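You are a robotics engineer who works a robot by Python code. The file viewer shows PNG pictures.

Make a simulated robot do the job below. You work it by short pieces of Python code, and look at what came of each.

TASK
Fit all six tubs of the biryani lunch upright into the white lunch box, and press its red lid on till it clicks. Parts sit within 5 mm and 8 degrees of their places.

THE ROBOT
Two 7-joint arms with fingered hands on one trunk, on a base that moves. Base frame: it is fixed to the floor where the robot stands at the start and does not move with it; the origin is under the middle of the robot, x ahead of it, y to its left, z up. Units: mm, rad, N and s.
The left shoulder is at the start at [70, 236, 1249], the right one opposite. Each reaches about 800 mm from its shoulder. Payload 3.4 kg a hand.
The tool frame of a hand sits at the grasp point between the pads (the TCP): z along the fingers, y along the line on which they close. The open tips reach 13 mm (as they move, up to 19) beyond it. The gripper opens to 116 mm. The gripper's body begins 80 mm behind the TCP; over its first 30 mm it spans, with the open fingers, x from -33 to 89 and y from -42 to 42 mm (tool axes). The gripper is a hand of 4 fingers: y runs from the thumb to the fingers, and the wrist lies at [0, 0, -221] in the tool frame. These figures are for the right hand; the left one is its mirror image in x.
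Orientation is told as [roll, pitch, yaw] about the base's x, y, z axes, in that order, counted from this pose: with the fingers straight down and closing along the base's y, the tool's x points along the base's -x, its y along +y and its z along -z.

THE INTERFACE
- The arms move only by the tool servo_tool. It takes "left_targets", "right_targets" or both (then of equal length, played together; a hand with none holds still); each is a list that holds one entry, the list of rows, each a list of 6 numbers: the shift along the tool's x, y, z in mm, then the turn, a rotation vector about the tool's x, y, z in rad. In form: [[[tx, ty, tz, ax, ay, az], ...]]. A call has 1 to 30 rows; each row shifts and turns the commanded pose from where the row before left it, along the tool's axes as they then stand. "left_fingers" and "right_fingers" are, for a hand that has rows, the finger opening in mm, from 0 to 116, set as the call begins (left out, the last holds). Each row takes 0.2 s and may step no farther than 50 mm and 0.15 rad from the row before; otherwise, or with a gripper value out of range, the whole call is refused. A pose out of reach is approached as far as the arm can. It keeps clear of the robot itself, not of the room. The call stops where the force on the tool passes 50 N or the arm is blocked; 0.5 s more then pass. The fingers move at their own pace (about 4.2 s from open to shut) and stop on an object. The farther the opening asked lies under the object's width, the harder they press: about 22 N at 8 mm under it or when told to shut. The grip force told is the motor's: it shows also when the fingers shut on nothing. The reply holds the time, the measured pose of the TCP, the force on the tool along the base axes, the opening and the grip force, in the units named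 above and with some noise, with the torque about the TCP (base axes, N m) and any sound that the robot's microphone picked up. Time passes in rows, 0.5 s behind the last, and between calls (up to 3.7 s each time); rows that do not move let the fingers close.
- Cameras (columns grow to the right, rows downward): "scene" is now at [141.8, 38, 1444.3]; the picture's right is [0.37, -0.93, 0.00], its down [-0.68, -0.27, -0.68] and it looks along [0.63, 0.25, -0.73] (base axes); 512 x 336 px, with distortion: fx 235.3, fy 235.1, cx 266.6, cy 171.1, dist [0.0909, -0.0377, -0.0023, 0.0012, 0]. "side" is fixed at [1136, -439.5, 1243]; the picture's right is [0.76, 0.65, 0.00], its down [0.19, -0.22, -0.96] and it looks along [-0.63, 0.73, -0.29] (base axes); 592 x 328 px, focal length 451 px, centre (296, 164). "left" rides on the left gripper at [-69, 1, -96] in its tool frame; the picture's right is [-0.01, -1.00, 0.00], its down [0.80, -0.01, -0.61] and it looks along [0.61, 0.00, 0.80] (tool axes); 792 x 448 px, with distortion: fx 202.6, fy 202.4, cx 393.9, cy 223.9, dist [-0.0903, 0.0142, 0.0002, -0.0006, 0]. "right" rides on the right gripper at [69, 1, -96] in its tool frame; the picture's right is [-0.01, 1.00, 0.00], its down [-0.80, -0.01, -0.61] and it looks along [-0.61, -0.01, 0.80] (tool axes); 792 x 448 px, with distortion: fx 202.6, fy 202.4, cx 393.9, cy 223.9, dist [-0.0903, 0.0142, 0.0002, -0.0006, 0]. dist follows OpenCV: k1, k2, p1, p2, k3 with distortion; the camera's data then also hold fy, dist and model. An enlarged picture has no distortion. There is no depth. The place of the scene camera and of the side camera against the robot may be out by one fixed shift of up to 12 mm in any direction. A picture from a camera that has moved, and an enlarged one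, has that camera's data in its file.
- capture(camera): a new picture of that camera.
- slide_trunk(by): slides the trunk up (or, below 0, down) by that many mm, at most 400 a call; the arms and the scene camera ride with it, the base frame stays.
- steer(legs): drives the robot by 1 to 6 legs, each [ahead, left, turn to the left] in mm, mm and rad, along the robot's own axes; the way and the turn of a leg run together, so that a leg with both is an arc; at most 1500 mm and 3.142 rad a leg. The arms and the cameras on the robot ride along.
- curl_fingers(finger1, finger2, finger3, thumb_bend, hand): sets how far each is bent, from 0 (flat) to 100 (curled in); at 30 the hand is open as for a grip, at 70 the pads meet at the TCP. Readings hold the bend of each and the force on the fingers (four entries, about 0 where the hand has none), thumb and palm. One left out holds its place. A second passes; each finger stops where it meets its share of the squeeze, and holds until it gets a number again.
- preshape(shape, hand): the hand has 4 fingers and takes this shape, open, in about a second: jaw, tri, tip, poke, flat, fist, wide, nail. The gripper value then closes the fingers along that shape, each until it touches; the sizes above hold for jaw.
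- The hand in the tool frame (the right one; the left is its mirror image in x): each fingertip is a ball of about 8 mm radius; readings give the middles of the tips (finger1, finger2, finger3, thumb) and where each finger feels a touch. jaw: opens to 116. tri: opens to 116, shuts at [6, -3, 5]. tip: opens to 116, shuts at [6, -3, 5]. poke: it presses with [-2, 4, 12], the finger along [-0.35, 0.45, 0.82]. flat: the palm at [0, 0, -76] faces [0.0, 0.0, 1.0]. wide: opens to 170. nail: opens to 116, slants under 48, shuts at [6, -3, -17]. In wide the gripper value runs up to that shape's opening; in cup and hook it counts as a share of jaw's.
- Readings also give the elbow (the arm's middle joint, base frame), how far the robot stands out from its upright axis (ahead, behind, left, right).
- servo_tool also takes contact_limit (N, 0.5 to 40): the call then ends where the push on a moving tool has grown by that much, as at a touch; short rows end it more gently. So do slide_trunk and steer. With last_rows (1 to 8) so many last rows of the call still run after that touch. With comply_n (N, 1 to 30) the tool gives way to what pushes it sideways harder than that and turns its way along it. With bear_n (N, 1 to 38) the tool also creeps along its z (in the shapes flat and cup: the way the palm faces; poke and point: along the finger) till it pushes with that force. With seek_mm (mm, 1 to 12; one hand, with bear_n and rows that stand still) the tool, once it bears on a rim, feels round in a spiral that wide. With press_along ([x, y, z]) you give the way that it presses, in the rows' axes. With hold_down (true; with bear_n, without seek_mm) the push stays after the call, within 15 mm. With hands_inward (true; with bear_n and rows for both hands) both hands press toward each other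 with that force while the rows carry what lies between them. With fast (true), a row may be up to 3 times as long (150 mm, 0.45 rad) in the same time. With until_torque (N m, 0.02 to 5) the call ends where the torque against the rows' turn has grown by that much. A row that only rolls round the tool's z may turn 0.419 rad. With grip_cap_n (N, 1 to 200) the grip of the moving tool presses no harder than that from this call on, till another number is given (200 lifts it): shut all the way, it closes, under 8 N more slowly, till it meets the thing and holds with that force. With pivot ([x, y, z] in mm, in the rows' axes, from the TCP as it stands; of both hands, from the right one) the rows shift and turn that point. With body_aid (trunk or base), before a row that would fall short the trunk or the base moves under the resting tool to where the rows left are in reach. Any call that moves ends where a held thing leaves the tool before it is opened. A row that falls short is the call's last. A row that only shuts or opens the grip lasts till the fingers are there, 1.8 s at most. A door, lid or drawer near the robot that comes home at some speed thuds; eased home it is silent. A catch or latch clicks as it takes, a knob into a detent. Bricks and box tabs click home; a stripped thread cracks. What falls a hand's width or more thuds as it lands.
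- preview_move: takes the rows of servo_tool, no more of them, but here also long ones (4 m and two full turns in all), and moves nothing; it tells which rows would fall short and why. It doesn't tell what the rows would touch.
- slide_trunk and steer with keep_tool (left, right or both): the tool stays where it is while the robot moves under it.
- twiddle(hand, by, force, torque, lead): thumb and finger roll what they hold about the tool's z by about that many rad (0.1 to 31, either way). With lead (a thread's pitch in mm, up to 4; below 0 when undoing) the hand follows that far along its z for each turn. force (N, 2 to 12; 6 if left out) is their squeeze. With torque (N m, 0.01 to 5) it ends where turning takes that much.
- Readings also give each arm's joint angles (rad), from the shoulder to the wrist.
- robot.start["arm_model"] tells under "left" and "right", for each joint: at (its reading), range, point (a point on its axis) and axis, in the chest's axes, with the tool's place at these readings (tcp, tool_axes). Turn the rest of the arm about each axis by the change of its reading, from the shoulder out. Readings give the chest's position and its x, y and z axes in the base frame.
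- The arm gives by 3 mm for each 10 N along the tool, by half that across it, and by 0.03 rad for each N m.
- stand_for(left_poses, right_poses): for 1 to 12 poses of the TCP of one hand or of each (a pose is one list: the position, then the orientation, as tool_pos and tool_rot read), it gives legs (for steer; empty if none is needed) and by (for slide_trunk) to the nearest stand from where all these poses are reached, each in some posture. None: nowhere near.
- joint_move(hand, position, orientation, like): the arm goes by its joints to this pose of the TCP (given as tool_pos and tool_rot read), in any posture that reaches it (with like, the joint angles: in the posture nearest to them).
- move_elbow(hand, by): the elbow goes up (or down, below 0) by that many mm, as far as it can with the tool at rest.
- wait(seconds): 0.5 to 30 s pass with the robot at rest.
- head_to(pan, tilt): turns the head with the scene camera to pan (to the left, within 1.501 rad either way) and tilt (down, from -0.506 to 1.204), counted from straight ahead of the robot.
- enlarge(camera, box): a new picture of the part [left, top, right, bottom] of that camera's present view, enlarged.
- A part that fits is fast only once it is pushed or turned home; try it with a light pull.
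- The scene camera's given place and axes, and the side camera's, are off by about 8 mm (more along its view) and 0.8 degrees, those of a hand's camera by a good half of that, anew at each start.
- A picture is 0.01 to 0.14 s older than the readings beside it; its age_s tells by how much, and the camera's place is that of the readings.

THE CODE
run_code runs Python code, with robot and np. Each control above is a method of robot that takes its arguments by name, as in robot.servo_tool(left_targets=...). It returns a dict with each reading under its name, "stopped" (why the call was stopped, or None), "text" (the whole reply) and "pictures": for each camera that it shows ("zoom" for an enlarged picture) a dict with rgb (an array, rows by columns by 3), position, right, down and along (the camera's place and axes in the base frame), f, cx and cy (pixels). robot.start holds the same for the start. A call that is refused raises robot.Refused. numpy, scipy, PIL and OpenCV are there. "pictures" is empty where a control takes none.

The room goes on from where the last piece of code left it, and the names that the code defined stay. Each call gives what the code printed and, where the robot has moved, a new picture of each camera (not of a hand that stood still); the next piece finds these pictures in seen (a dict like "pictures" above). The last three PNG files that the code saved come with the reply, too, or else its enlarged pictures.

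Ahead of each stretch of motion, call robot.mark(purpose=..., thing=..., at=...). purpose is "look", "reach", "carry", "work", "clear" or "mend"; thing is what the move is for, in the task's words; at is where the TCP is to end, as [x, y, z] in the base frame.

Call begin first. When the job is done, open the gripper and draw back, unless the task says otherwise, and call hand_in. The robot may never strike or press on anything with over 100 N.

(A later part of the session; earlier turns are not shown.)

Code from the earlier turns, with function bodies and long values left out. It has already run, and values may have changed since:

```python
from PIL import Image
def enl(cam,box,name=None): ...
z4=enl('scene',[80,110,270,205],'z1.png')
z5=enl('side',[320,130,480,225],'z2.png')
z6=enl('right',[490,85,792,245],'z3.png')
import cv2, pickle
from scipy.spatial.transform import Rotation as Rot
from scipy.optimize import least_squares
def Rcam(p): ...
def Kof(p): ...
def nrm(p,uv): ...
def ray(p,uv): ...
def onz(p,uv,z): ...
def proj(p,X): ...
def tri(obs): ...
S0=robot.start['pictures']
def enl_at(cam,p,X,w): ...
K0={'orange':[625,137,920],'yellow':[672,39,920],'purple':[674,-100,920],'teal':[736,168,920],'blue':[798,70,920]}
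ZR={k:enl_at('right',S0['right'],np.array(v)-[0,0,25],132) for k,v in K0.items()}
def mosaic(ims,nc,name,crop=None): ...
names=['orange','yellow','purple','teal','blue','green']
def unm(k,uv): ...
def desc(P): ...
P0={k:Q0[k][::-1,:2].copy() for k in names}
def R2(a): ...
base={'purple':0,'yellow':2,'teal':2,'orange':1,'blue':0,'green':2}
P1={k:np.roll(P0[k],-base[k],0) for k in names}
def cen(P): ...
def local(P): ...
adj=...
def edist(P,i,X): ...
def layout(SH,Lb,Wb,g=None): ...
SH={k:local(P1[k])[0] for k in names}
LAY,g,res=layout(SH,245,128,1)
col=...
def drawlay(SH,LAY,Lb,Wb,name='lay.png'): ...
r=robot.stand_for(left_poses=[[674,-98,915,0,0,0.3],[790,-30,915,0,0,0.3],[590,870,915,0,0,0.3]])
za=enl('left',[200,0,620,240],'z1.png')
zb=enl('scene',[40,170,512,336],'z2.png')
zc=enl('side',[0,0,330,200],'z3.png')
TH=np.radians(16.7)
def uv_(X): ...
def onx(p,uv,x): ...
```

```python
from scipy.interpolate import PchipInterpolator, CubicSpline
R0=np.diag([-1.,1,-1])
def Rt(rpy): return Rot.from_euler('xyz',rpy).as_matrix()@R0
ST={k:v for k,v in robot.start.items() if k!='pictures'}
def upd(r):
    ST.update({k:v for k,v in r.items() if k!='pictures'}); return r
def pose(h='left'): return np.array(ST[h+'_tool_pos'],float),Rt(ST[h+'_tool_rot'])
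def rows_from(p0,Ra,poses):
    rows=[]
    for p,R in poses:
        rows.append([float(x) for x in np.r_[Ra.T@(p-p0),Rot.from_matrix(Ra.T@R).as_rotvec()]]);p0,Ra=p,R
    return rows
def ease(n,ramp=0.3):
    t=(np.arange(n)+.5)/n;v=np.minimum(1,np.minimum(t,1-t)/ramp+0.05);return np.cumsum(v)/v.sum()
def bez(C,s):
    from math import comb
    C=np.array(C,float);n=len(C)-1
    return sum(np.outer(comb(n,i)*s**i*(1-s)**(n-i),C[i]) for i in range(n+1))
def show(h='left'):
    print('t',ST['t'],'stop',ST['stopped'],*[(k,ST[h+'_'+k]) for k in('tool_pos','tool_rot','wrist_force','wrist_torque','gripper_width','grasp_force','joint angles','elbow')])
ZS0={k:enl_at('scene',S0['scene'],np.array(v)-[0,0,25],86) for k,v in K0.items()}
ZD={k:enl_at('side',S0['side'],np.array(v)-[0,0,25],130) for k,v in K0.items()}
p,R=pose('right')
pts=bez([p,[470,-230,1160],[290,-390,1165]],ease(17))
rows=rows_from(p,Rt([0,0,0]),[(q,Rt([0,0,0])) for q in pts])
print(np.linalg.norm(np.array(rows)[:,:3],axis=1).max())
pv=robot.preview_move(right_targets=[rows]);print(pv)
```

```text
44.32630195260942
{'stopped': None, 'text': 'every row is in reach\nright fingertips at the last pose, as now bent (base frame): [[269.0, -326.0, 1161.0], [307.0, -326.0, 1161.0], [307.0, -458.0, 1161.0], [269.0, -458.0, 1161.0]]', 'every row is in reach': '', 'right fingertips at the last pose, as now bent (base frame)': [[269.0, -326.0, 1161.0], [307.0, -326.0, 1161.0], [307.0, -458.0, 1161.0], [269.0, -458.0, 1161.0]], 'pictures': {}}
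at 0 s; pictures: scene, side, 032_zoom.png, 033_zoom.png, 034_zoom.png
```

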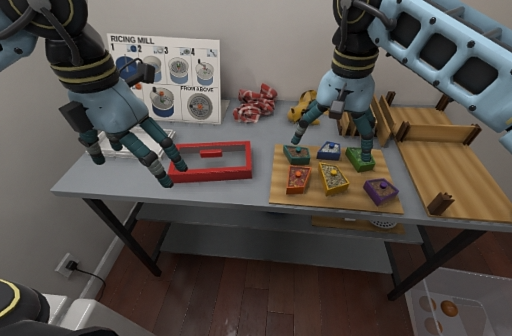

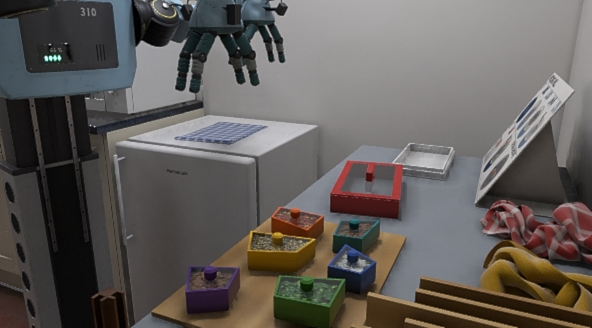

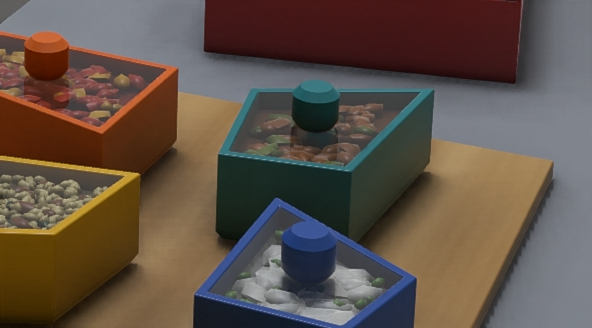

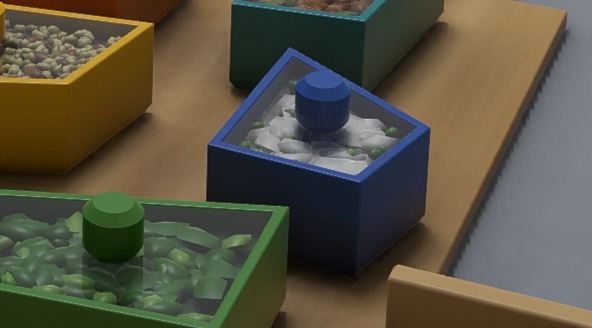

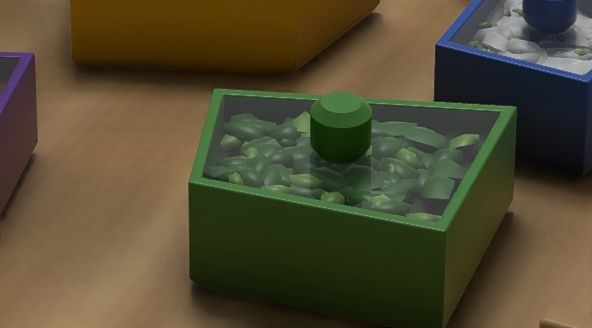

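```python
AM=robot.start['arm_model']
def fk(q,h='left'):
    m=AM[h];T=np.eye(4);pts=[]
    for i in range(7):
        a=np.array(m['axis'][i]);a=a/np.linalg.norm(a);p=np.array(m['point'][i])
        Ri=Rot.from_rotvec(a*(q[i]-m['at'][i])).as_matrix();Ti=np.eye(4);Ti[:3,:3]=Ri;Ti[:3,3]=p-Ri@p
        T=T@Ti;pts.append(T[:3,:3]@p+T[:3,3])
    return T[:3,:3]@m['tcp']+T[:3,3],T[:3,:3]@np.array(m['tool_axes']).T,pts
def ik(pw,yaw,stand,q0,zc=1250,h='left'):
    Rb=Rot.from_euler('z',stand[2]).as_matrix();pc=Rb.T@(np.array(pw,float)-[stand[0],stand[1],zc]);Rc=Rb.T@Rt([0,0,yaw])
    rg=np.array(AM[h]['range'])
    def f(q):
        p,R,_=fk(q,h);return np.r_[p-pc,300*Rot.from_matrix(R@Rc.T).as_rotvec(),.5*(q-q0)]
    s=least_squares(f,np.clip(q0,rg[:,0]+.06,rg[:,1]-.06),bounds=(rg[:,0]+.05,rg[:,1]-.05))
    return s.x,np.linalg.norm(s.fun[:6]),Rb@fk(s.x,h)[2][3]+[stand[0],stand[1],zc]
stand=(255,135,-.35)
q=np.array(AM['left']['at'])
for nm,pw,yaw in [('orange',[625,139,915],0),('green',[791,-28,915],0),('purple',[672,-98,915],0),('mid',[690,250,1000],.5),('mid',[660,450,1000],1),('box1',[590,680,915],1.5),('box2',[600,850,905],1.5),('box3',[535,830,905],1.5),('lid',[607,440,915],1.5),('lidup',[607,440,1000],1.5)]:
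    q,e,el=ik(pw,yaw,stand,q);print(nm,q,round(e,1),el)
print('poster',tri([(S0['scene'],(221,40)),(S0['side'],(574,88)),(S0['right'],(612,368))]),tri([(S0['scene'],(220,124)),(S0['side'],(475,203)),(S0['right'],(561,246))]),tri([(S0['scene'],(107,34)),(S0['side'],(555,73))]))
```

```text
orange [ 0.6   0.71 -0.97  2.18 -2.22  1.83 -0.06] 0.0 [ 583.85  434.96 1076.18]
green [ 1.09  0.02 -1.04  0.9  -2.26  1.63 -0.5 ] 0.0 [ 626.24  228.47 1137.1 ]
purple [ 0.99 -0.13 -1.12  1.1  -2.32  1.71 -0.19] 0.0 [ 594.98  196.14 1114.82]
mid [ 0.45  0.98 -0.43  2.24 -1.94  1.96  0.13] 0.0 [ 562.85  506.5  1116.81]
mid [-0.66  0.89  0.85  2.3  -1.93  1.96 -0.04] 0.0 [ 400.98  571.75 1116.58]
box1 [-0.89  0.61  1.18  1.75 -2.1   1.7  -0.42] 0.0 [ 314.    553.14 1111.04]
box2 [-0.64  1.14  1.05  0.57 -2.05  1.47 -1.03] 0.0 [ 446.99  589.92 1169.7 ]
box3 [-0.88  0.83  1.31  1.02 -2.09  1.57 -0.95] 0.0 [ 359.6   581.16 1141.57]
lid [-0.72  0.5   0.69  2.41 -2.32  1.88  0.26] 0.0 [ 321.46  516.15 1061.72]
lidup [-0.82  0.78  0.97  2.46 -1.9   1.96  0.48] 8.5 [ 357.64  568.99 1117.76]
poster (array([ 968.05,  560.38, 1126.91]), [10.442940746404144, 11.045593309950958, 10.67883892568756]) (array([821.36, 524.24, 866.32]), [8.499736061533566, 10.44930299246585, 5.766272430712051]) (array([ 853.08,  969.01, 1124.01]), [6.603675072974416, 6.603675072974792])
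at 0 s; pictures: none, as the robot has not moved
```

```python
robot.mark(purpose='clear',thing='right hand out of the way of the tubs',at=[290,-390,1165])
upd(robot.servo_tool(right_targets=[rows]));show('right')
def leg(target):
    x,y,h=ST['robot x, y, heading'];th=target[2]-h;d=R2(h).T@(np.array(target[:2])-[x,y])
    V=np.eye(2) if abs(th)<1e-4 else np.array([[np.sin(th),-(1-np.cos(th))],[1-np.cos(th),np.sin(th)]])/th
    return [*map(float,np.linalg.solve(V,d)),float(th)]
lg=leg((248,128,-.35));print(lg)
robot.mark(purpose='reach',thing='stand at the table between the tubs and the lunch box',at=[670,347,1165])
r=upd(robot.steer(legs=[lg]));print(r['text'])
robot.mark(purpose='look',thing='white lunch box',at=list(ST['left_tool_pos']))
r=upd(robot.head_to(pan=1.1,tilt=0.95))
```

```text
t 4.1 stop None ('tool_pos', [289.2, -393.1, 1165.0]) ('tool_rot', [0.0, -0.001, -0.001]) ('wrist_force', [1.1, -0.1, -0.3]) ('wrist_torque', [-0.01, 0.0, 0.02]) ('gripper_width', 115.9) ('grasp_force', 0.0) ('joint angles', [1.854, 1.768, -1.314, 2.251, -1.258, 2.016, 2.117]) ('elbow', [44.8, -510.0, 1245.9])
[218.610761632083, 170.03638753660417, -0.349]
t: 6.8
left_tool_pos: [659.6, 349.8, 1165.0]
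left_tool_rot: [-0.002, 0.001, -0.339]
left_wrist_force: [-0.1, 0.3, -0.3]
left_wrist_torque: [0.02, 0.01, 0.01]
left_gripper_width: 116.0
left_grasp_force: 0.0
left_shape: jaw
left_bend: [30.0, 30.0, 30.0, 30.0]
left_finger forces: [0.0, 0.0, 0.1, 0.0, 0.0, 0.1]
left_fingertips: [[-18.7, 66.0, 5.8], [19.0, 66.0, 5.5], [19.2, -66.3, 5.1], [-18.6, -65.7, 4.5]]
left_joint angles: [0.737, 1.578, -0.236, 2.225, -1.243, 1.958, -0.855]
left_elbow: [503.6, 583.0, 1265.0]
right_tool_pos: [382.4, -336.3, 1165.9]
right_tool_rot: [0.0, 0.001, -0.338]
right_wrist_force: [-0.5, -0.5, 0.2]
right_wrist_torque: [-0.01, -0.06, 0.01]
right_gripper_width: 115.9
right_grasp_force: 0.1
right_shape: jaw
right_bend: [30.0, 30.0, 30.0, 30.0]
right_finger forces: [0.0, 0.0, 0.0, 0.0, 0.0, 0.1]
right_fingertips: [[19.2, 65.7, 4.5], [-19.2, 65.8, 5.5], [-18.7, -65.8, 4.2], [18.6, -66.1, 4.7]]
right_joint angles: [1.855, 1.766, -1.312, 2.251, -1.257, 2.018, 2.121]
right_elbow: [114.2, -365.9, 1247.7]
trunk travel left (down, up): [-755.0, 185.0]
robot x, y, heading: [240.3, 131.2, -0.338]
stands out: [417.0, 263.0, 574.0, 574.0]
chest position: [241.4, 128.6, 1248.5]
chest axes: [[0.943, -0.3328, -0.0006], [0.3328, 0.943, 0.0004], [0.0005, -0.0005, 1.0]]
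head pan, tilt: [0.382, 0.819]
at 8 s; pictures: scene, right, left, side
```

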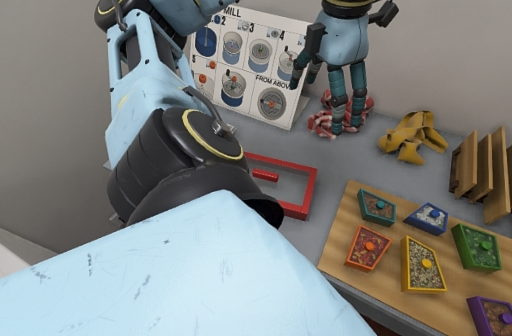

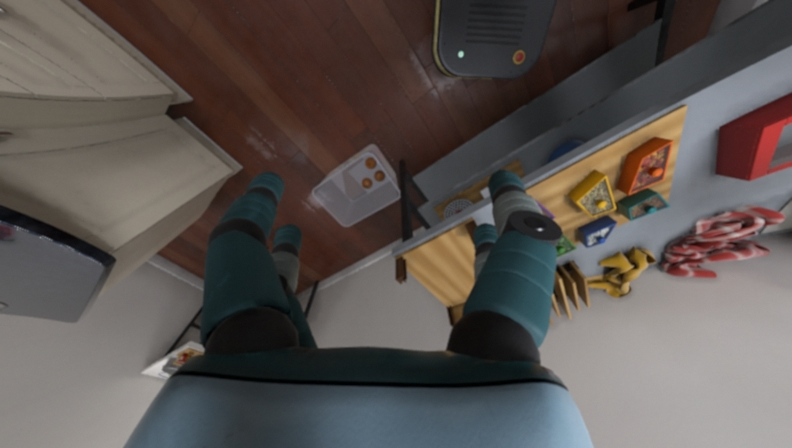

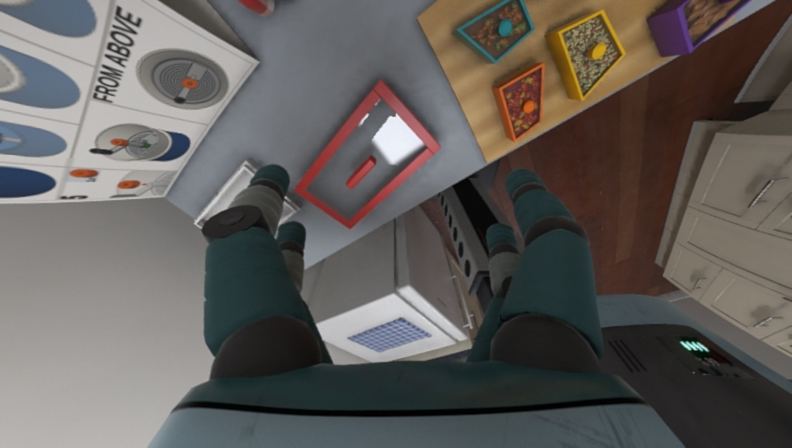

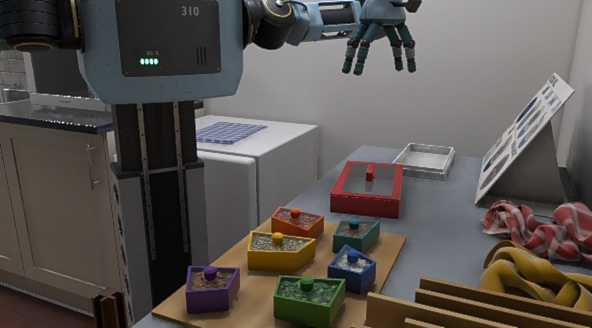

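```python
VIEWS={}
def newview(name,cam,pic=None,st=None):
    st=st or ST
    pic=pic or robot.capture(camera=cam)['pictures'][cam]
    VIEWS[name]={'cam':cam,'pic':pic,'z':{},'st':{k:v for k,v in st.items() if k!='pictures'}}
    return VIEWS[name]
v=newview('R0','right',S0['right'],robot.start);v['z']=dict(ZR);v['z']['lidbox']=z6
v=newview('S0','scene',S0['scene'],robot.start);v['z']=dict(ZS0);v['z']['lidbox']=z4
v=newview('D0','side',S0['side'],robot.start);v['z']=dict(ZD);v['z']['lidbox']=z5
def enl_pts(v,X,mar=14):
    p=v['pic'];H,W=p['rgb'].shape[:2];uv=proj(p,X);lo=np.maximum(uv.min(0)-mar,0);hi=np.minimum(uv.max(0)+mar,[W,H])
    if (hi-lo).min()<10: return None
    w=max(hi[0]-lo[0],(hi[1]-lo[1])*W/H,W/6);w=min(w,W);h=w*H/W;c=(lo+hi)/2
    l=int(np.clip(c[0]-w/2,0,W-w));t=int(np.clip(c[1]-h/2,0,H-h))
    return enl(v['cam'],[l,t,int(l+w),int(t+h)])
def P3(P,z): return np.c_[np.array(P)[:,:2],np.full(len(P),z)]
LID0=np.array([[485,510,905],[597,275,905],[731,342,905],[614,576,905]])
for nm,cam,ks in (('L1','left',['orange','teal','yellow']),('S1','scene',names[:2]+names[3:]),('R1','right',['orange','teal','yellow','blue'])):
    v=newview(nm,cam,seen[cam])
    for k in ks: v['z'][k]=enl_pts(v,P3(P1[k],904))
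VIEWS['L1']['z']['lid']=enl_pts(VIEWS['L1'],LID0)
VIEWS['L1']['z']['box']=enl('left',[180,155,320,235])
VIEWS['D0']['z']['box']=enl('side',[375,133,474,188])
VIEWS['D0']['z']['lid']=enl('side',[305,153,430,222])
mosaic([z['rgb'] for z in VIEWS['L1']['z'].values()]+[VIEWS['D0']['z']['box']['rgb']],2,'m.png')
mosaic([z['rgb'] for z in VIEWS['S1']['z'].values()]+[VIEWS['D0']['z']['lid']['rgb']],3,'m2.png')
```

```text
at 8 s; pictures: m.png, m2.png
```

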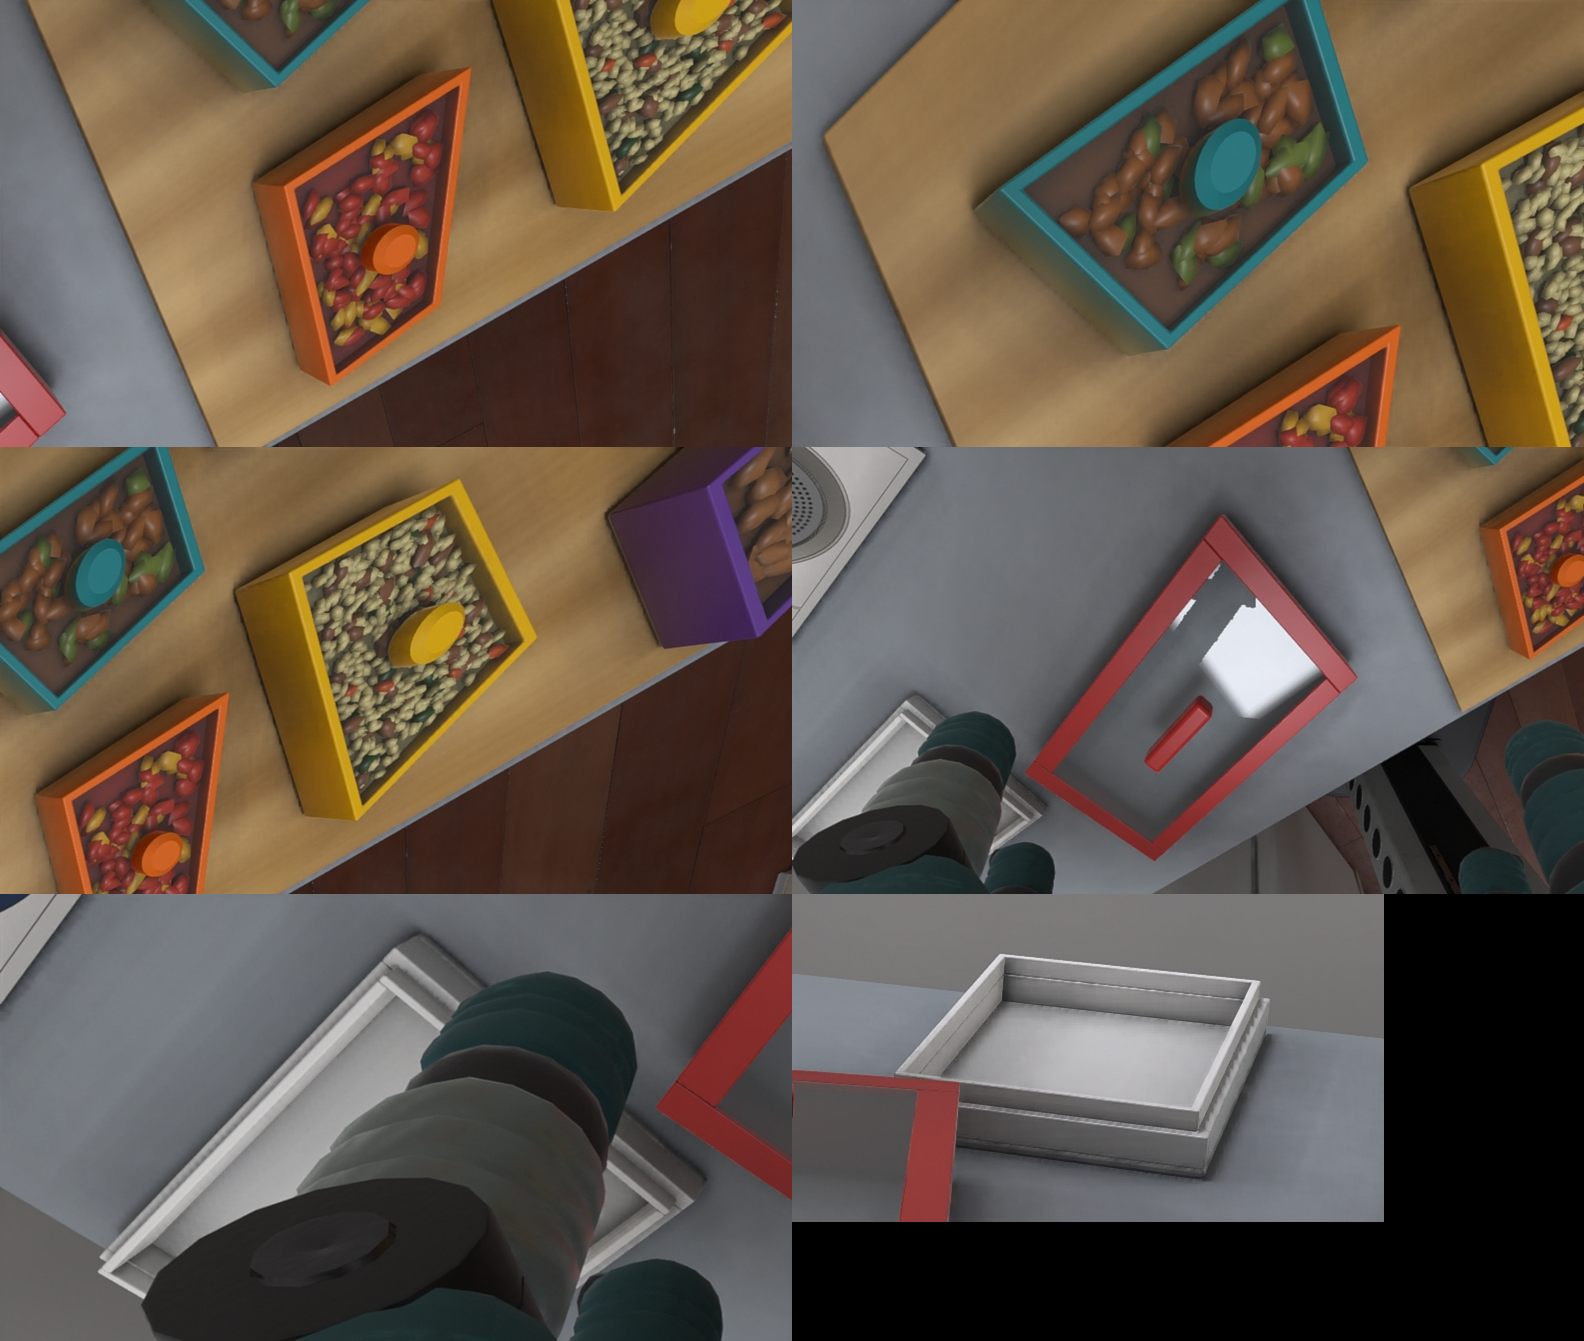

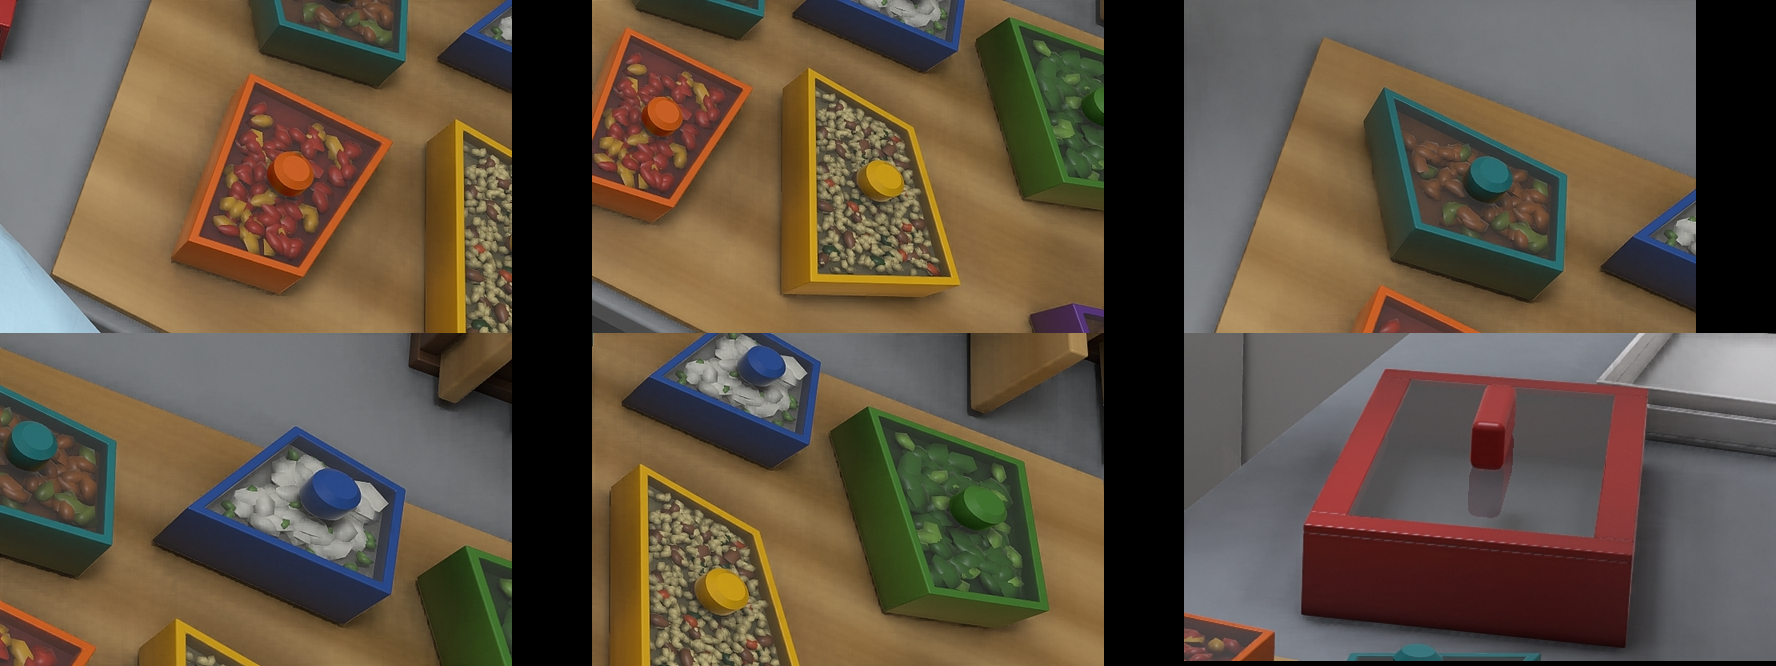

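```python
from scipy.ndimage import map_coordinates, gaussian_filter1d
MT={c:np.zeros(6) for c in('left','right','scene','side')}
def corr(v,pic=None,m=None,d=None):
    pic=dict(pic or v['pic']);m=MT[v['cam']] if m is None else m;d=v.get('d',np.zeros(6)) if d is None else d
    R=Rcam(pic);pic['position']=np.array(pic['position'],float)+R@(m[:3]+d[:3]);R=R@Rot.from_rotvec((m[3:]+d[3:])/1000).as_matrix()
    pic['right'],pic['down'],pic['along']=R.T;return pic
def samp(pic,X):
    sh=X.shape[:-1];uv=proj(pic,X.reshape(-1,3));H,W=pic['rgb'].shape[:2]
    ok=(uv[:,0]>1)&(uv[:,0]<W-2)&(uv[:,1]>1)&(uv[:,1]<H-2)
    c=np.stack([map_coordinates(pic['rgb'][...,i].astype(np.float32),[uv[:,1],uv[:,0]],order=1,mode='nearest') for i in range(3)],-1)
    return c.reshape(*sh,3),ok.reshape(sh)
def profile(pic,A,B,n,offs,ns=6,lo=.12,hi=.88,m=10):
    t=lo+(hi-lo)*(np.arange(ns*m)+.5)/(ns*m);C=A+np.outer(t,B-A)
    c,ok=samp(pic,C[:,None]+offs[None,:,None]*n)
    c=c.reshape(ns,m,len(offs),3).mean(1);ok=ok.reshape(ns,m,-1).all(1)
    c2=np.sqrt(c+4)*16
    g=np.linalg.norm(gaussian_filter1d(c2,2,axis=1,order=1),axis=2)*10*ok
    return c,g,ok,C.reshape(ns,m,3).mean(1)
RIM={'orange':(225,105,45),'yellow':(205,160,35),'purple':(95,50,140),'teal':(45,122,125),'blue':(45,75,150),'green':(65,125,42)}
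def normals(P):
    up=np.cross(P[2]-P[0],P[3]-P[1]);up/=np.linalg.norm(up);e=np.roll(P,-1,0)-P;n=np.cross(e,up);return n/np.linalg.norm(n,axis=1,keepdims=True)
def fit_tub(pic,P,k,rng=12,win=1.2,w=3.0,ns=6):
    offs=np.arange(-25,25.01,.1);N=normals(P);pr=[profile(pic,P[i],P[(i+1)%4],N[i],offs,ns) for i in range(4)]
    sc=[];W=int(w*10);rc=np.array(RIM[k],float)
    for c,g,ok,C in pr:
        cn=np.linalg.norm(c,axis=2);ang=np.arccos(np.clip(c@rc/(cn+1e-6)/np.linalg.norm(rc),-1,1));lk=np.exp(-(ang/.12)**2-(np.log((cn+1)/np.linalg.norm(rc))/.3)**2)*ok
        lk=np.stack([np.roll(lk,j,1) for j in range(4,W-3)]).mean(0)
        gs=gaussian_filter1d(np.tanh(g/60),3,axis=1)
        sc.append((gs+np.roll(gs,W,1)+1.5*lk-np.stack([np.roll(gs,j,1) for j in range(11,W-10)]).mean(0)).mean(0))
    dd=np.arange(-rng,rng+.01,.2);DX,DY=np.meshgrid(dd,dd)
    S=sum(np.interp(DX*N[i,0]+DY*N[i,1],offs,gaussian_filter1d(sc[i],4)) for i in range(4));j=np.argmax(S);d=np.array([DX.flat[j],DY.flat[j],0])
    out=[]
    for i,(c,g,ok,C) in enumerate(pr):
        o=d@N[i];m=np.abs(offs-o)<win;o=offs[m][np.argmax(sc[i][m])];m=np.where(np.abs(offs-o)<.9)[0]
        for s in range(ns):
            j=m[np.argmax(g[s,m])]
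            if ok[s,m].all() and j not in(m[0],m[-1]) and g[s,j]>12:
                uv=proj(pic,C[s]+offs[j]*N[i])[0];out.append((i,uv,nrm(pic,uv)[0]))
    return out,d
def overlay(pic,pts=(),polys=()):
    im=pic['rgb'].copy()
    for P in polys:
        P=np.array(P);X=np.concatenate([np.linspace(P[i],P[(i+1)%len(P)],12) for i in range(len(P))])
        cv2.polylines(im,[np.int32(np.clip(proj(pic,X),-1e4,1e4)*16)],True,(0,255,255),1,cv2.LINE_AA,4)
    for o in pts: cv2.circle(im,tuple(map(int,o[1]*16)),32,(255,0,255),-1,cv2.LINE_AA,4)
    return im
OBS={};ims=[]
ZT=904.
for nm,v in VIEWS.items():
    for k in names:
        if k in v['z'] and nm!='D0':
            pic=corr(v,v['z'][k]);o,d=fit_tub(pic,P3(P1[k],ZT),k,rng=16);OBS[nm,k]=o;print(nm,k,d,len(o));ims.append(cv2.resize(overlay(pic,o),(480,280),interpolation=cv2.INTER_AREA))
mosaic(ims,4,'m.png')
```

```text
R0 orange [-0.  -0.2  0. ] 24
R0 yellow [-0.  -0.4  0. ] 24
R0 purple [-0.  -0.6  0. ] 24
R0 teal [-0.  -0.2  0. ] 24
R0 blue [-0.2 -0.4  0. ] 24
R0 green [ 0.4 -0.8  0. ] 24
S0 orange [  1.4 -10.    0. ] 24
S0 yellow [  1.2 -10.4   0. ] 24
S0 purple [  1.4 -11.4   0. ] 24
S0 teal [  1.  -10.4   0. ] 24
S0 blue [  0.8 -11.    0. ] 23
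S0 green [  2.  -11.6   0. ] 22
L1 orange [4.4 0.2 0. ] 24
L1 yellow [ 4.6 -1.   0. ] 24
L1 teal [ 5.6 -0.8  0. ] 23
S1 orange [  6.  -11.2   0. ] 23
S1 yellow [  6.2 -12.4   0. ] 24
S1 teal [  6.4 -11.4   0. ] 24
S1 blue [  6.8 -12.4   0. ] 23
S1 green [  8.  -13.8   0. ] 23
R1 orange [0.4 5.4 0. ] 23
R1 yellow [0.4 3.8 0. ] 24
R1 teal [1.2 5.6 0. ] 24
R1 blue [1.  3.8 0. ] 23
at 8 s; pictures: m.png
```

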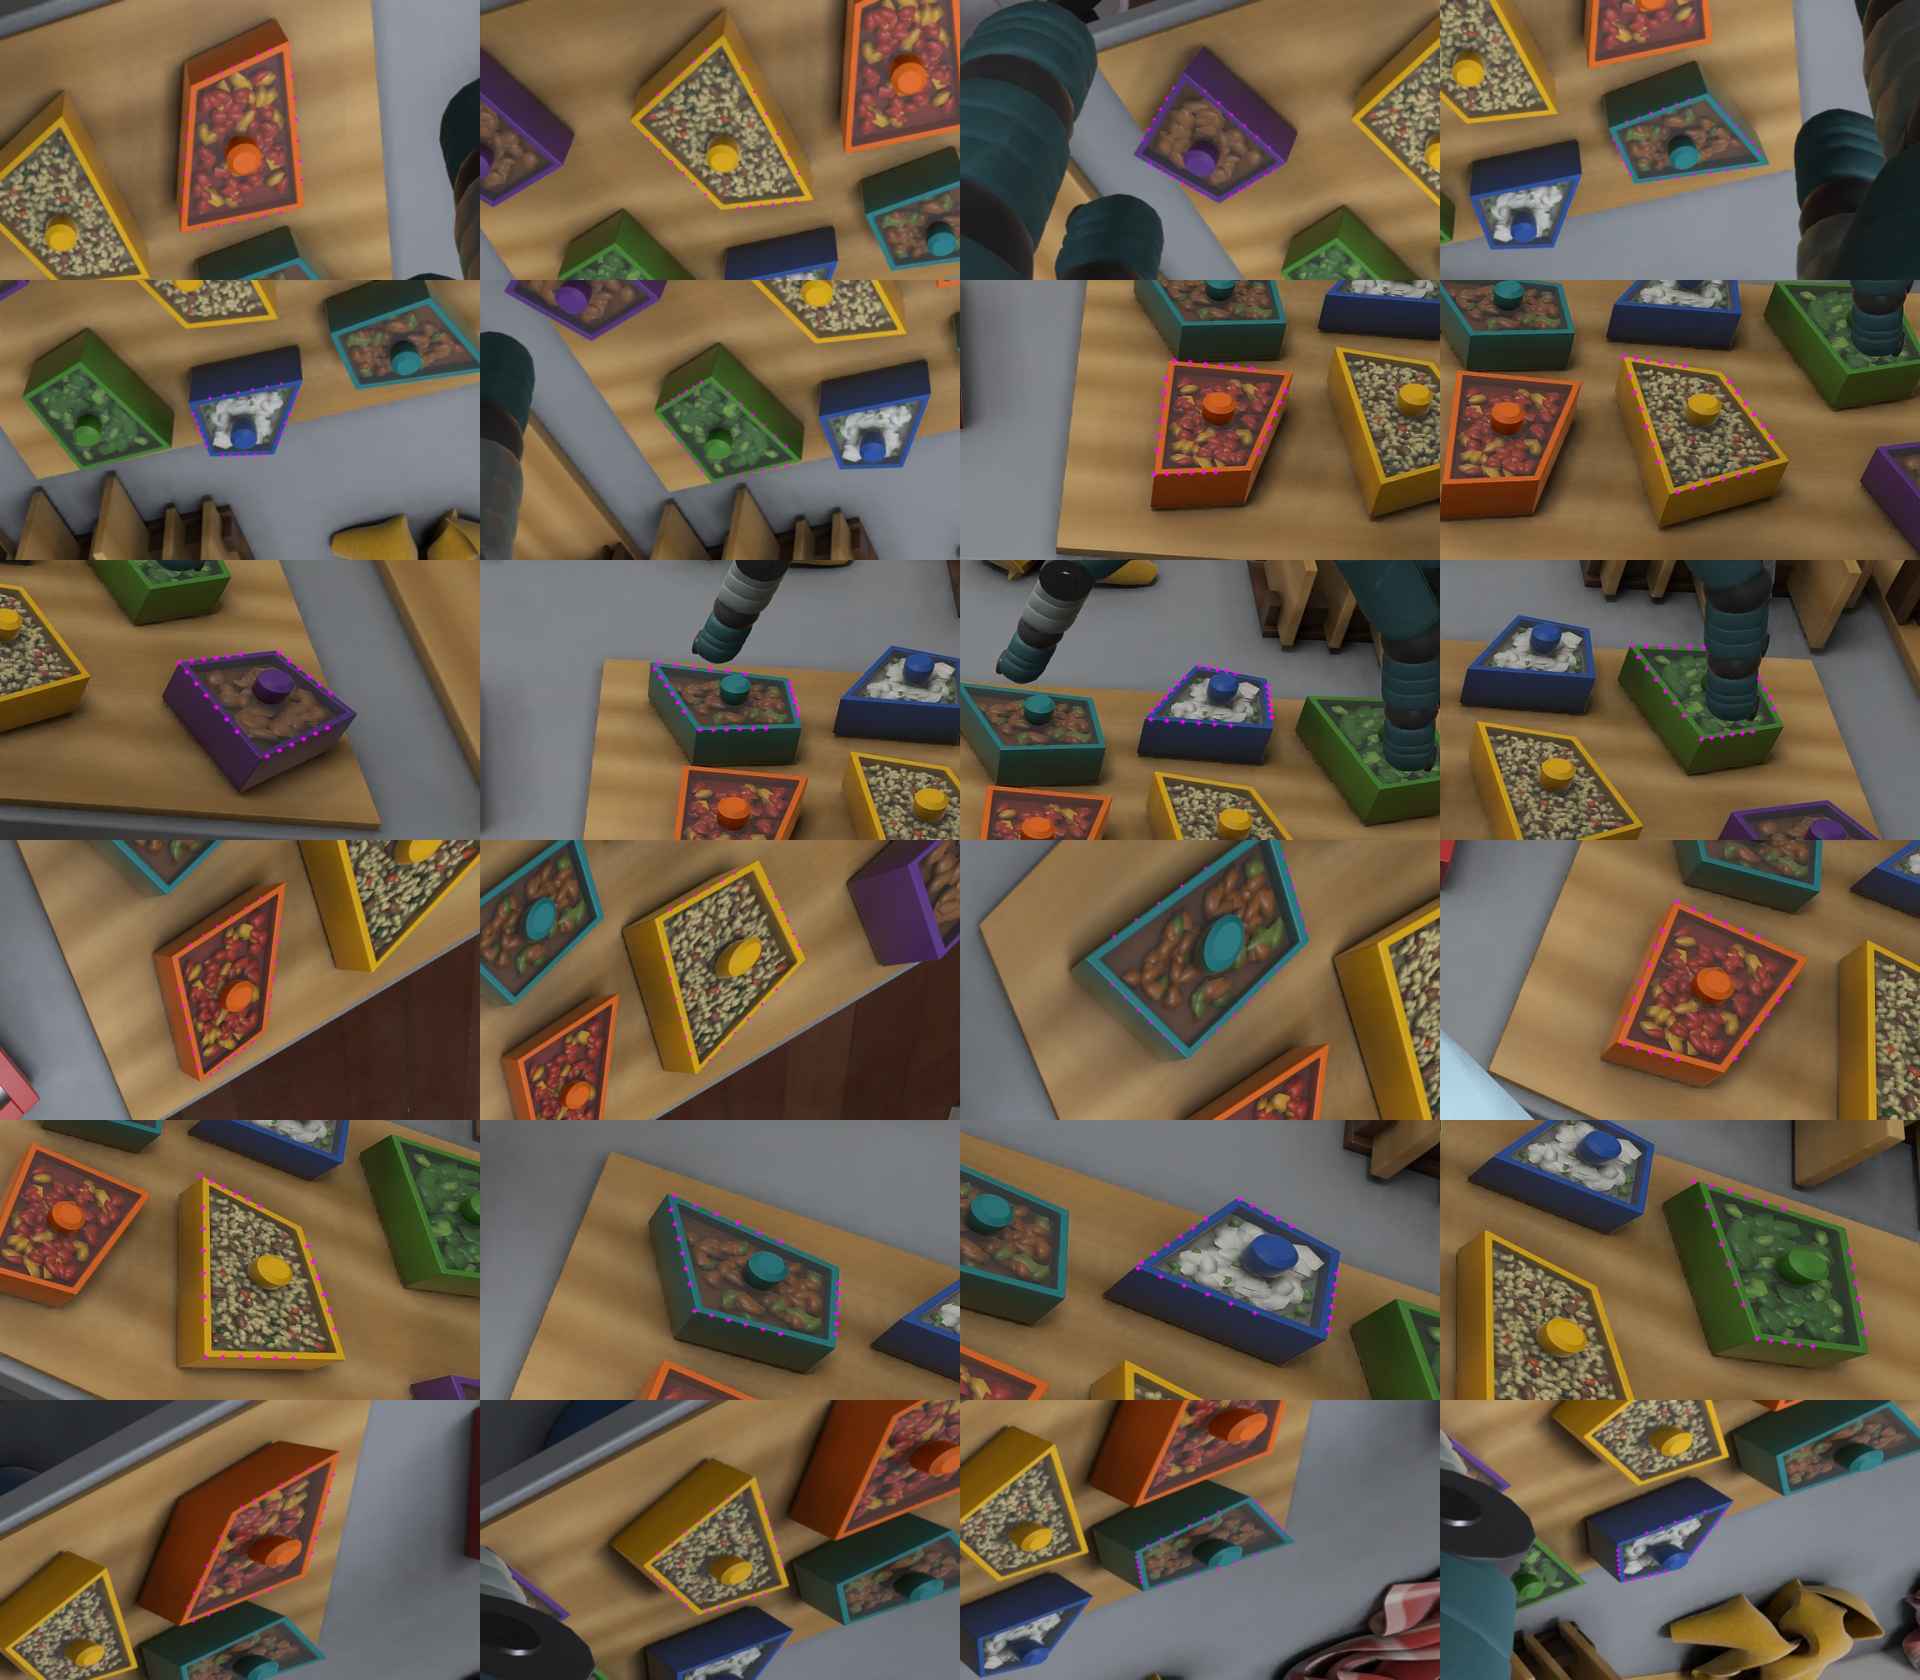

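```python
PAR={'zt':np.array([904.]),'box':np.array([585,755,np.radians(106),253,136,889.,4.]),'lid':np.array([607,428,np.radians(116),264,147,905.])}
for k in names: PAR[k]=P1[k].ravel().copy()
def rect(b,inset=0,z=None):
    L,W=b[3]/2-inset,b[4]/2-inset
    return P3(np.array([[-L,-W],[L,-W],[L,W],[-L,W]])@R2(b[2]).T+b[:2],b[5] if z is None else z)
def model(par,k):
    if k in names: return P3(par[k].reshape(4,2),par['zt'][0])
    if k=='box': return rect(par['box'])
    if k=='boxin': return rect(par['box'],par['box'][6])
    if k=='lid': return rect(par['lid'])
PT=[]
def addpt(nm,zk,k,i,uv,s=1.5):
    p=VIEWS[nm]['z'][zk];PT.append((nm,k,i,nrm(p,uv)[0],s/p['f']))
print(model(PAR,'box'),model(PAR,'lid'))
for i,uv in enumerate([(1199-792,1112-894),(1260-792,981-894),(1000-792,954-894),(895-792,1075-894)]): addpt('D0','box','box',i,uv)
for i,uv in enumerate([(1634-1184,556-333),(1648-1184,389-333),(1386-1184,369-333),(1304-1184,526-333)]): addpt('D0','lid','lid',i,uv)
for i,uv in enumerate([(1222-792,514-447),(1026-792,773-447),(1155-792,861-447),(1358-792,677-447)]): addpt('L1','lid','lid',i,uv,1)
for i,uv in [(0,(383,976-894)),(1,(98,1272-894)),(3,(668,1211-894))]: addpt('L1','box','box',i,uv)
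for i,uv in [(0,(418,348)),(3,(499,207))]: addpt('R0','lidbox','box',i,uv)
for i,uv in [(1,(421,279)),(2,(488,91)),(3,(30,249))]: addpt('R0','lidbox','lid',i,uv)
for i,uv in [(0,(456,119)),(1,(251,129)),(3,(461,199))]: addpt('S0','lidbox','lid',i,uv)
def addtub(nm,k,uvs):
    p=corr(VIEWS[nm],VIEWS[nm]['z'][k]);pr=proj(p,model(PAR,k));pr=pr-pr.mean(0)+np.mean(uvs,0)
    for uv in uvs: addpt(nm,k,k,int(np.argmin(np.linalg.norm(pr-uv,axis=1))),uv)
addtub('D0','teal',[(249,88),(434,89),(353,170),(219,155)]);addtub('D0','blue',[(290,47),(431,127),(361,182),(207,146)]);addtub('D0','green',[(214,89),(517,107),(446,231),(189,183)])
SIGM={'left':[3,3,3,5,5,5],'right':[3,3,3,5,5,5],'scene':[7,7,9,9,9,9],'side':[7,7,9,9,9,9]}
EXTRA=[]
def ba(verbose=True):
    used=sorted({nm for nm,k in OBS}|{p[0] for p in PT})
    par=dict(PAR);par.update({'m'+c:MT[c] for c in MT});par.update({'d'+n:VIEWS[n].get('d',np.zeros(6)) for n in used})
    keys=list(par);sz=np.cumsum([0]+[len(par[k]) for k in keys]);x0=np.concatenate([par[k] for k in keys])
    RC={n:Rcam(VIEWS[n]['pic']) for n in used}
    EO=[(nm,k,np.array([a[0] for a in o]),np.array([a[2]/np.linalg.norm(a[2]) for a in o])) for (nm,k),o in OBS.items() if len(o)]
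    def f(x,det=False):
        p={k:x[sz[i]:sz[i+1]] for i,k in enumerate(keys)};r=[];C={};dd={};M={}
        for c in MT: r.append(p['m'+c]/SIGM[c])
        for n in used:
            v=VIEWS[n];m=p['m'+v['cam']]+p['d'+n]
            C[n]=(v['pic']['position']+RC[n]@m[:3],RC[n]@cv2.Rodrigues(m[3:]/1000)[0])
            r.append(p['d'+n]/([1.5]*3+[2.5]*3 if n in('R0','D0') or v['cam']=='scene' else [.35]*3+[1.5]*3))
        for e in EXTRA: r.append(e(p))
        for nm,k,I,d in EO:
            if k not in M: M[k]=model(p,k)
            P=M[k];o,R=C[nm];n=np.cross(P[(I+1)%4]-P[I],d@R.T);e=((P[I]-o)*n).sum(1)/np.linalg.norm(n,axis=1);dd[nm,k]=e
            e=e/.25;r.append(np.sign(e)*np.sqrt(np.log1p(e*e))*.6)
        for nm,k,i,xn,s in PT:
            if k not in M: M[k]=model(p,k)
            o,R=C[nm];c=(M[k][i]-o)@R;e=(c[:2]/c[2]-xn[:2])/s;r.append(e);dd[nm,k,i]=e
        return dd if det else np.concatenate(r)
    s=least_squares(f,x0,x_scale='jac',max_nfev=40,ftol=1e-5)
    sd=np.sqrt(np.diag(np.linalg.inv(s.jac.T@s.jac+1e-6*np.eye(len(x0)))))
    for i,k in enumerate(keys):
        val=s.x[sz[i]:sz[i+1]].copy()
        if k in PAR: PAR[k]=val
        elif k[0]=='m': MT[k[1:]]=val
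        else: VIEWS[k[1:]]['d']=val
        if verbose and k not in names: print(k,val,'+-',sd[sz[i]:sz[i+1]])
    dd=f(s.x,True)
    if verbose: print({' '.join(map(str,k)):round(float(np.sqrt(np.mean(e**2))),2) for k,e in dd.items()})
import time;t0=time.time();ba();print(time.time()-t0)
for k in names: print(k,*desc(model(PAR,k)),cen(model(PAR,k)))
```

```text
[[685.23 652.14 889.  ]
 [615.5  895.34 889.  ]
 [484.77 857.86 889.  ]
 [554.5  614.66 889.  ]] [[730.93 341.58 905.  ]
 [615.2  578.86 905.  ]
 [483.07 514.42 905.  ]
 [598.8  277.14 905.  ]]
zt [906.26] +- [2.29]
box [  590.98   747.55     1.86   245.99   132.28   889.6  14775.49] +- [   2.56    3.61    0.      1.94    0.73    2.49 1000.  ]
lid [606.19 426.73   2.03 259.01 143.94 904.24] +- [2.18 2.33 0.   1.21 0.69 2.35]
mleft [ 1.43 -0.53  2.35 -0.68  5.86 -0.37] +- [2.19 2.16 2.12 2.85 2.28 2.47]
mright [ 1.02  4.53  0.15 -0.83 -5.87  0.36] +- [2.09 2.06 2.06 1.72 1.98 2.18]
mscene [-7.68 -2.99  3.4   4.01  0.73  1.4 ] +- [2.2  2.43 2.43 2.51 2.73 2.6 ]
mside [-7.57  1.18  3.6  -5.12 -0.56 -3.05] +- [3.21 2.87 4.01 2.87 3.36 3.37]
dD0 [-0.35  0.05  0.1  -0.4  -0.04 -0.24] +- [1.47 1.47 1.48 2.41 2.42 2.42]
dL1 [ 0.02 -0.01  0.03 -0.06  0.53 -0.03] +- [0.35 0.35 0.35 1.45 1.45 1.45]
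dR0 [ 0.6   0.15 -0.39  1.29 -0.33  1.24] +- [1.2  1.03 1.05 1.68 1.75 1.54]
dR1 [-0.02  0.05  0.02 -0.54 -0.41 -0.41] +- [0.35 0.35 0.35 1.31 1.33 1.3 ]
dS0 [-0.33  0.09 -0.24  0.01  0.25 -0.59] +- [1.22 1.24 1.22 1.92 1.9  1.81]
dS1 [-0.02 -0.23  0.34  0.3  -0.19  0.7 ] +- [1.21 1.24 1.22 1.95 1.91 1.82]
{'R0 orange': 0.13, 'R0 yellow': 0.05, 'R0 purple': 0.09, 'R0 teal': 0.1, 'R0 blue': 0.07, 'R0 green': 0.08, 'S0 orange': 0.08, 'S0 yellow': 0.06, 'S0 purple': 0.06, 'S0 teal': 0.08, 'S0 blue': 0.06, 'S0 green': 0.12, 'L1 orange': 0.1, 'L1 yellow': 0.15, 'L1 teal': 0.11, 'S1 orange': 0.07, 'S1 yellow': 0.05, 'S1 teal': 0.08, 'S1 blue': 0.05, 'S1 green': 0.13, 'R1 orange': 0.18, 'R1 yellow': 0.12, 'R1 teal': 0.09, 'R1 blue': 0.06, 'D0 box 0': 0.3, 'D0 box 1': 0.24, 'D0 box 2': 0.1, 'D0 box 3': 0.58, 'D0 lid 0': 1.74, 'D0 lid 1': 0.43, 'D0 lid 2': 0.75, 'D0 lid 3': 1.81, 'L1 lid 0': 0.99, 'L1 lid 1': 1.33, 'L1 lid 2': 0.47, 'L1 lid 3': 1.15, 'L1 box 0': 0.06, 'L1 box 1': 0.56, 'L1 box 3': 0.32, 'R0 box 0': 1.98, 'R0 box 3': 1.44, 'R0 lid 1': 1.22, 'R0 lid 2': 2.32, 'R0 lid 3': 11.6, 'S0 lid 0': 0.85, 'S0 lid 1': 0.79, 'S0 lid 3': 1.33, 'D0 teal 0': 1.32, 'D0 teal 3': 0.77, 'D0 teal 2': 0.57, 'D0 teal 1': 0.68, 'D0 blue 2': 0.25, 'D0 blue 1': 0.04, 'D0 blue 0': 0.13, 'D0 blue 3': 0.74, 'D0 green 1': 0.41, 'D0 green 0': 0.25, 'D0 green 3': 0.54, 'D0 green 2': 0.17}
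1.712341547012329
orange [95.08 51.44 86.88 70.97] [ 89.96  78.07 115.67  76.29] 5388.057268971032 [629.36 138.27]
yellow [114.69  73.36  77.68  56.12] [ 71.87  73.04  94.44 120.64] 5899.3524144125695 [670.57  39.9 ]
purple [55.57 56.26 74.58 69.05] [ 89.82 108.2   83.87  78.1 ] 4004.7768479475235 [675.22 -99.84]
teal [62.32 49.45 85.99 73.03] [106.78  90.13 103.64  59.45] 4244.954967349106 [735.66 170.9 ]
blue [44.43 69.67 76.6  51.66] [102.22 106.22  61.42  90.15] 3464.620390325832 [795.39  71.32]
green [92.9  51.62 75.12 69.68] [ 73.86  90.01 101.75  94.38] 5007.483922193493 [795.63 -31.1 ]
at 8 s; pictures: none, as the robot has not moved
```

```python
PT=[p for p in PT if not(p[0]=='R0' and p[1]=='lid' and p[2]==3)]
PAR['box'][6]=3.5
EXTRA.append(lambda p:np.array([(p['box'][6]-3.5)/2]))
def tipov(pic,st=None):
    st=st or ST;im=pic['rgb'].copy();p=np.array(st['left_tool_pos']);R=Rt(st['left_tool_rot'])
    for t in st['left_fingertips']:
        X=p+R@t;d=X-pic['position'];d/=np.linalg.norm(d);a=np.cross(d,[0,0,1]);a/=np.linalg.norm(a);b=np.cross(d,a);th=np.linspace(0,2*np.pi,40)
        cv2.polylines(im,[np.int32(np.clip(proj(pic,X+8*(np.outer(np.cos(th),a)+np.outer(np.sin(th),b))),-1e4,1e4)*16)],True,(255,255,0),1,cv2.LINE_AA,4)
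    return im
v=VIEWS['L1'];v['z']['tips']=enl('left',[230,130,570,320])
Image.fromarray(tipov(corr(v,v['z']['tips']))).save('a.png')
robot.mark(purpose='reach',thing='orange tub',at=[629,138,925])
r=upd(robot.preshape(shape='tri',hand='left'));print(r['left_fingertips'],r['left_bend']);show()
```

```text
[[-18.7, 66.0, 5.8], [19.0, 66.0, 5.5], [19.2, -66.3, 5.1], [-18.6, -65.7, 4.5]] [30.0, 30.0, 30.0, 30.0]
t 9.2 stop None ('tool_pos', [661.7, 349.5, 1165.0]) ('tool_rot', [-0.003, 0.001, -0.339]) ('wrist_force', [0.1, 0.0, 0.0]) ('wrist_torque', [0.0, -0.02, 0.04]) ('gripper_width', 116.0) ('grasp_force', 0.0) ('joint angles', [0.737, 1.576, -0.237, 2.225, -1.244, 1.96, -0.855]) ('elbow', [503.6, 583.0, 1265.0])
at 9 s; pictures: scene, side, a.png
```

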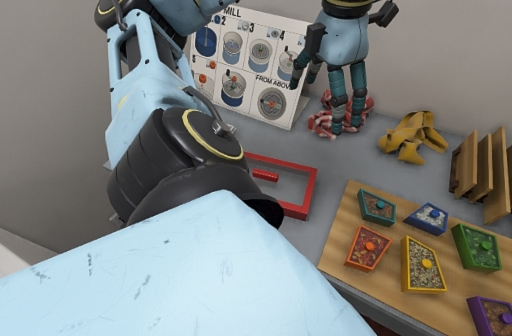

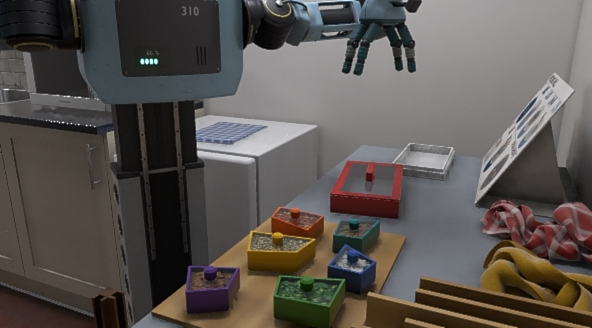

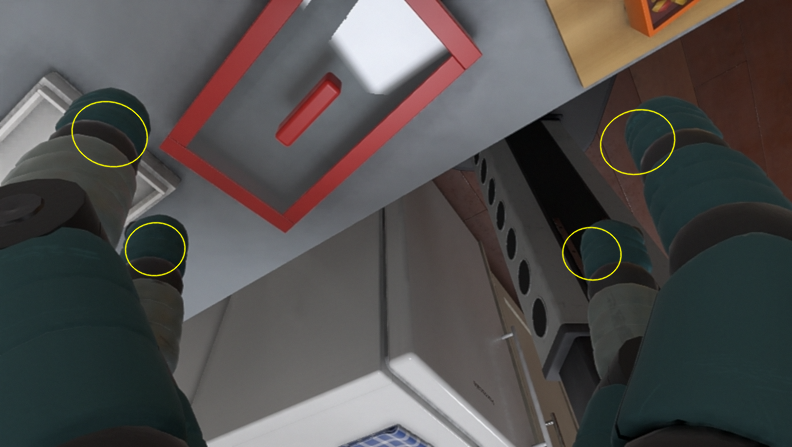

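```python
def yaw_of(R): return Rot.from_matrix(R@R0).as_euler('xyz')[2]
def plan(ctrl,dyaw,vmax=42,wmax=.135,Rend=None,nmin=3,h='left',start=None):
    p,R=start or pose(h);C=[p]+[np.array(c,float) for c in ctrl];y0=yaw_of(R)
    Re=Rt([0,0,y0+dyaw]) if Rend is None else Rend
    e0=Rot.from_matrix(Rt([0,0,y0]).T@R).as_rotvec();e1=Rot.from_matrix(Rt([0,0,y0+dyaw]).T@Re).as_rotvec()
    for n in range(nmin,61):
        s=ease(n,.25);ss=np.linspace(0,1,400);B=bez(C,ss);L=np.r_[0,np.cumsum(np.linalg.norm(np.diff(B,axis=0),axis=1))]+ss*1e-9
        pts=bez(C,np.interp(s*L[-1],L,ss));w=s*s*(3-2*s)*.5+.5*s if L[-1]>150 else s
        poses=[(q,Rt([0,0,y0+dyaw*u])@Rot.from_rotvec(e0*(1-u)+e1*u).as_matrix()) for q,u in zip(pts,w)]
        rows=rows_from(p,R,poses);a=np.array(rows)
        if np.linalg.norm(a[:,:3],axis=1).max()<=vmax and np.linalg.norm(a[:,3:],axis=1).max()<=wmax: return rows
rows=plan([[650,140,1100],[642,134,995]],0);print(len(rows))
pv=robot.preview_move(left_targets=[rows]);print(pv['text'])
if 'every row' in pv['text']:
    robot.mark(purpose='reach',thing='orange tub',at=[642,134,995])
    r=upd(robot.servo_tool(left_targets=[rows],left_fingers=40));show();print(r['left_fingertips'],r['left_bend'],r['pictures'].keys())
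```

```text
9
every row is in reach
left fingertips at the last pose, as now bent (base frame): [[680.0, 191.0, 990.0], [645.0, 204.0, 990.0], [601.0, 79.0, 990.0], [637.0, 67.0, 990.0]]
t 12.2 stop None ('tool_pos', [640.1, 135.5, 996.2]) ('tool_rot', [-0.002, 0.001, -0.339]) ('wrist_force', [0.1, -0.1, 0.1]) ('wrist_torque', [-0.02, 0.02, 0.01]) ('gripper_width', 39.3) ('grasp_force', 0.0) ('joint angles', [1.244, 0.85, -1.339, 2.183, -1.756, 1.679, -0.272]) ('elbow', [631.3, 441.6, 1192.6])
[[-18.4, 27.9, 4.8], [18.8, 28.5, 4.4], [18.4, -27.7, 5.5], [-19.0, -28.7, 5.0]] [56.0, 56.0, 56.0, 56.0] dict_keys([])
at 12 s; pictures: scene, left, side
```

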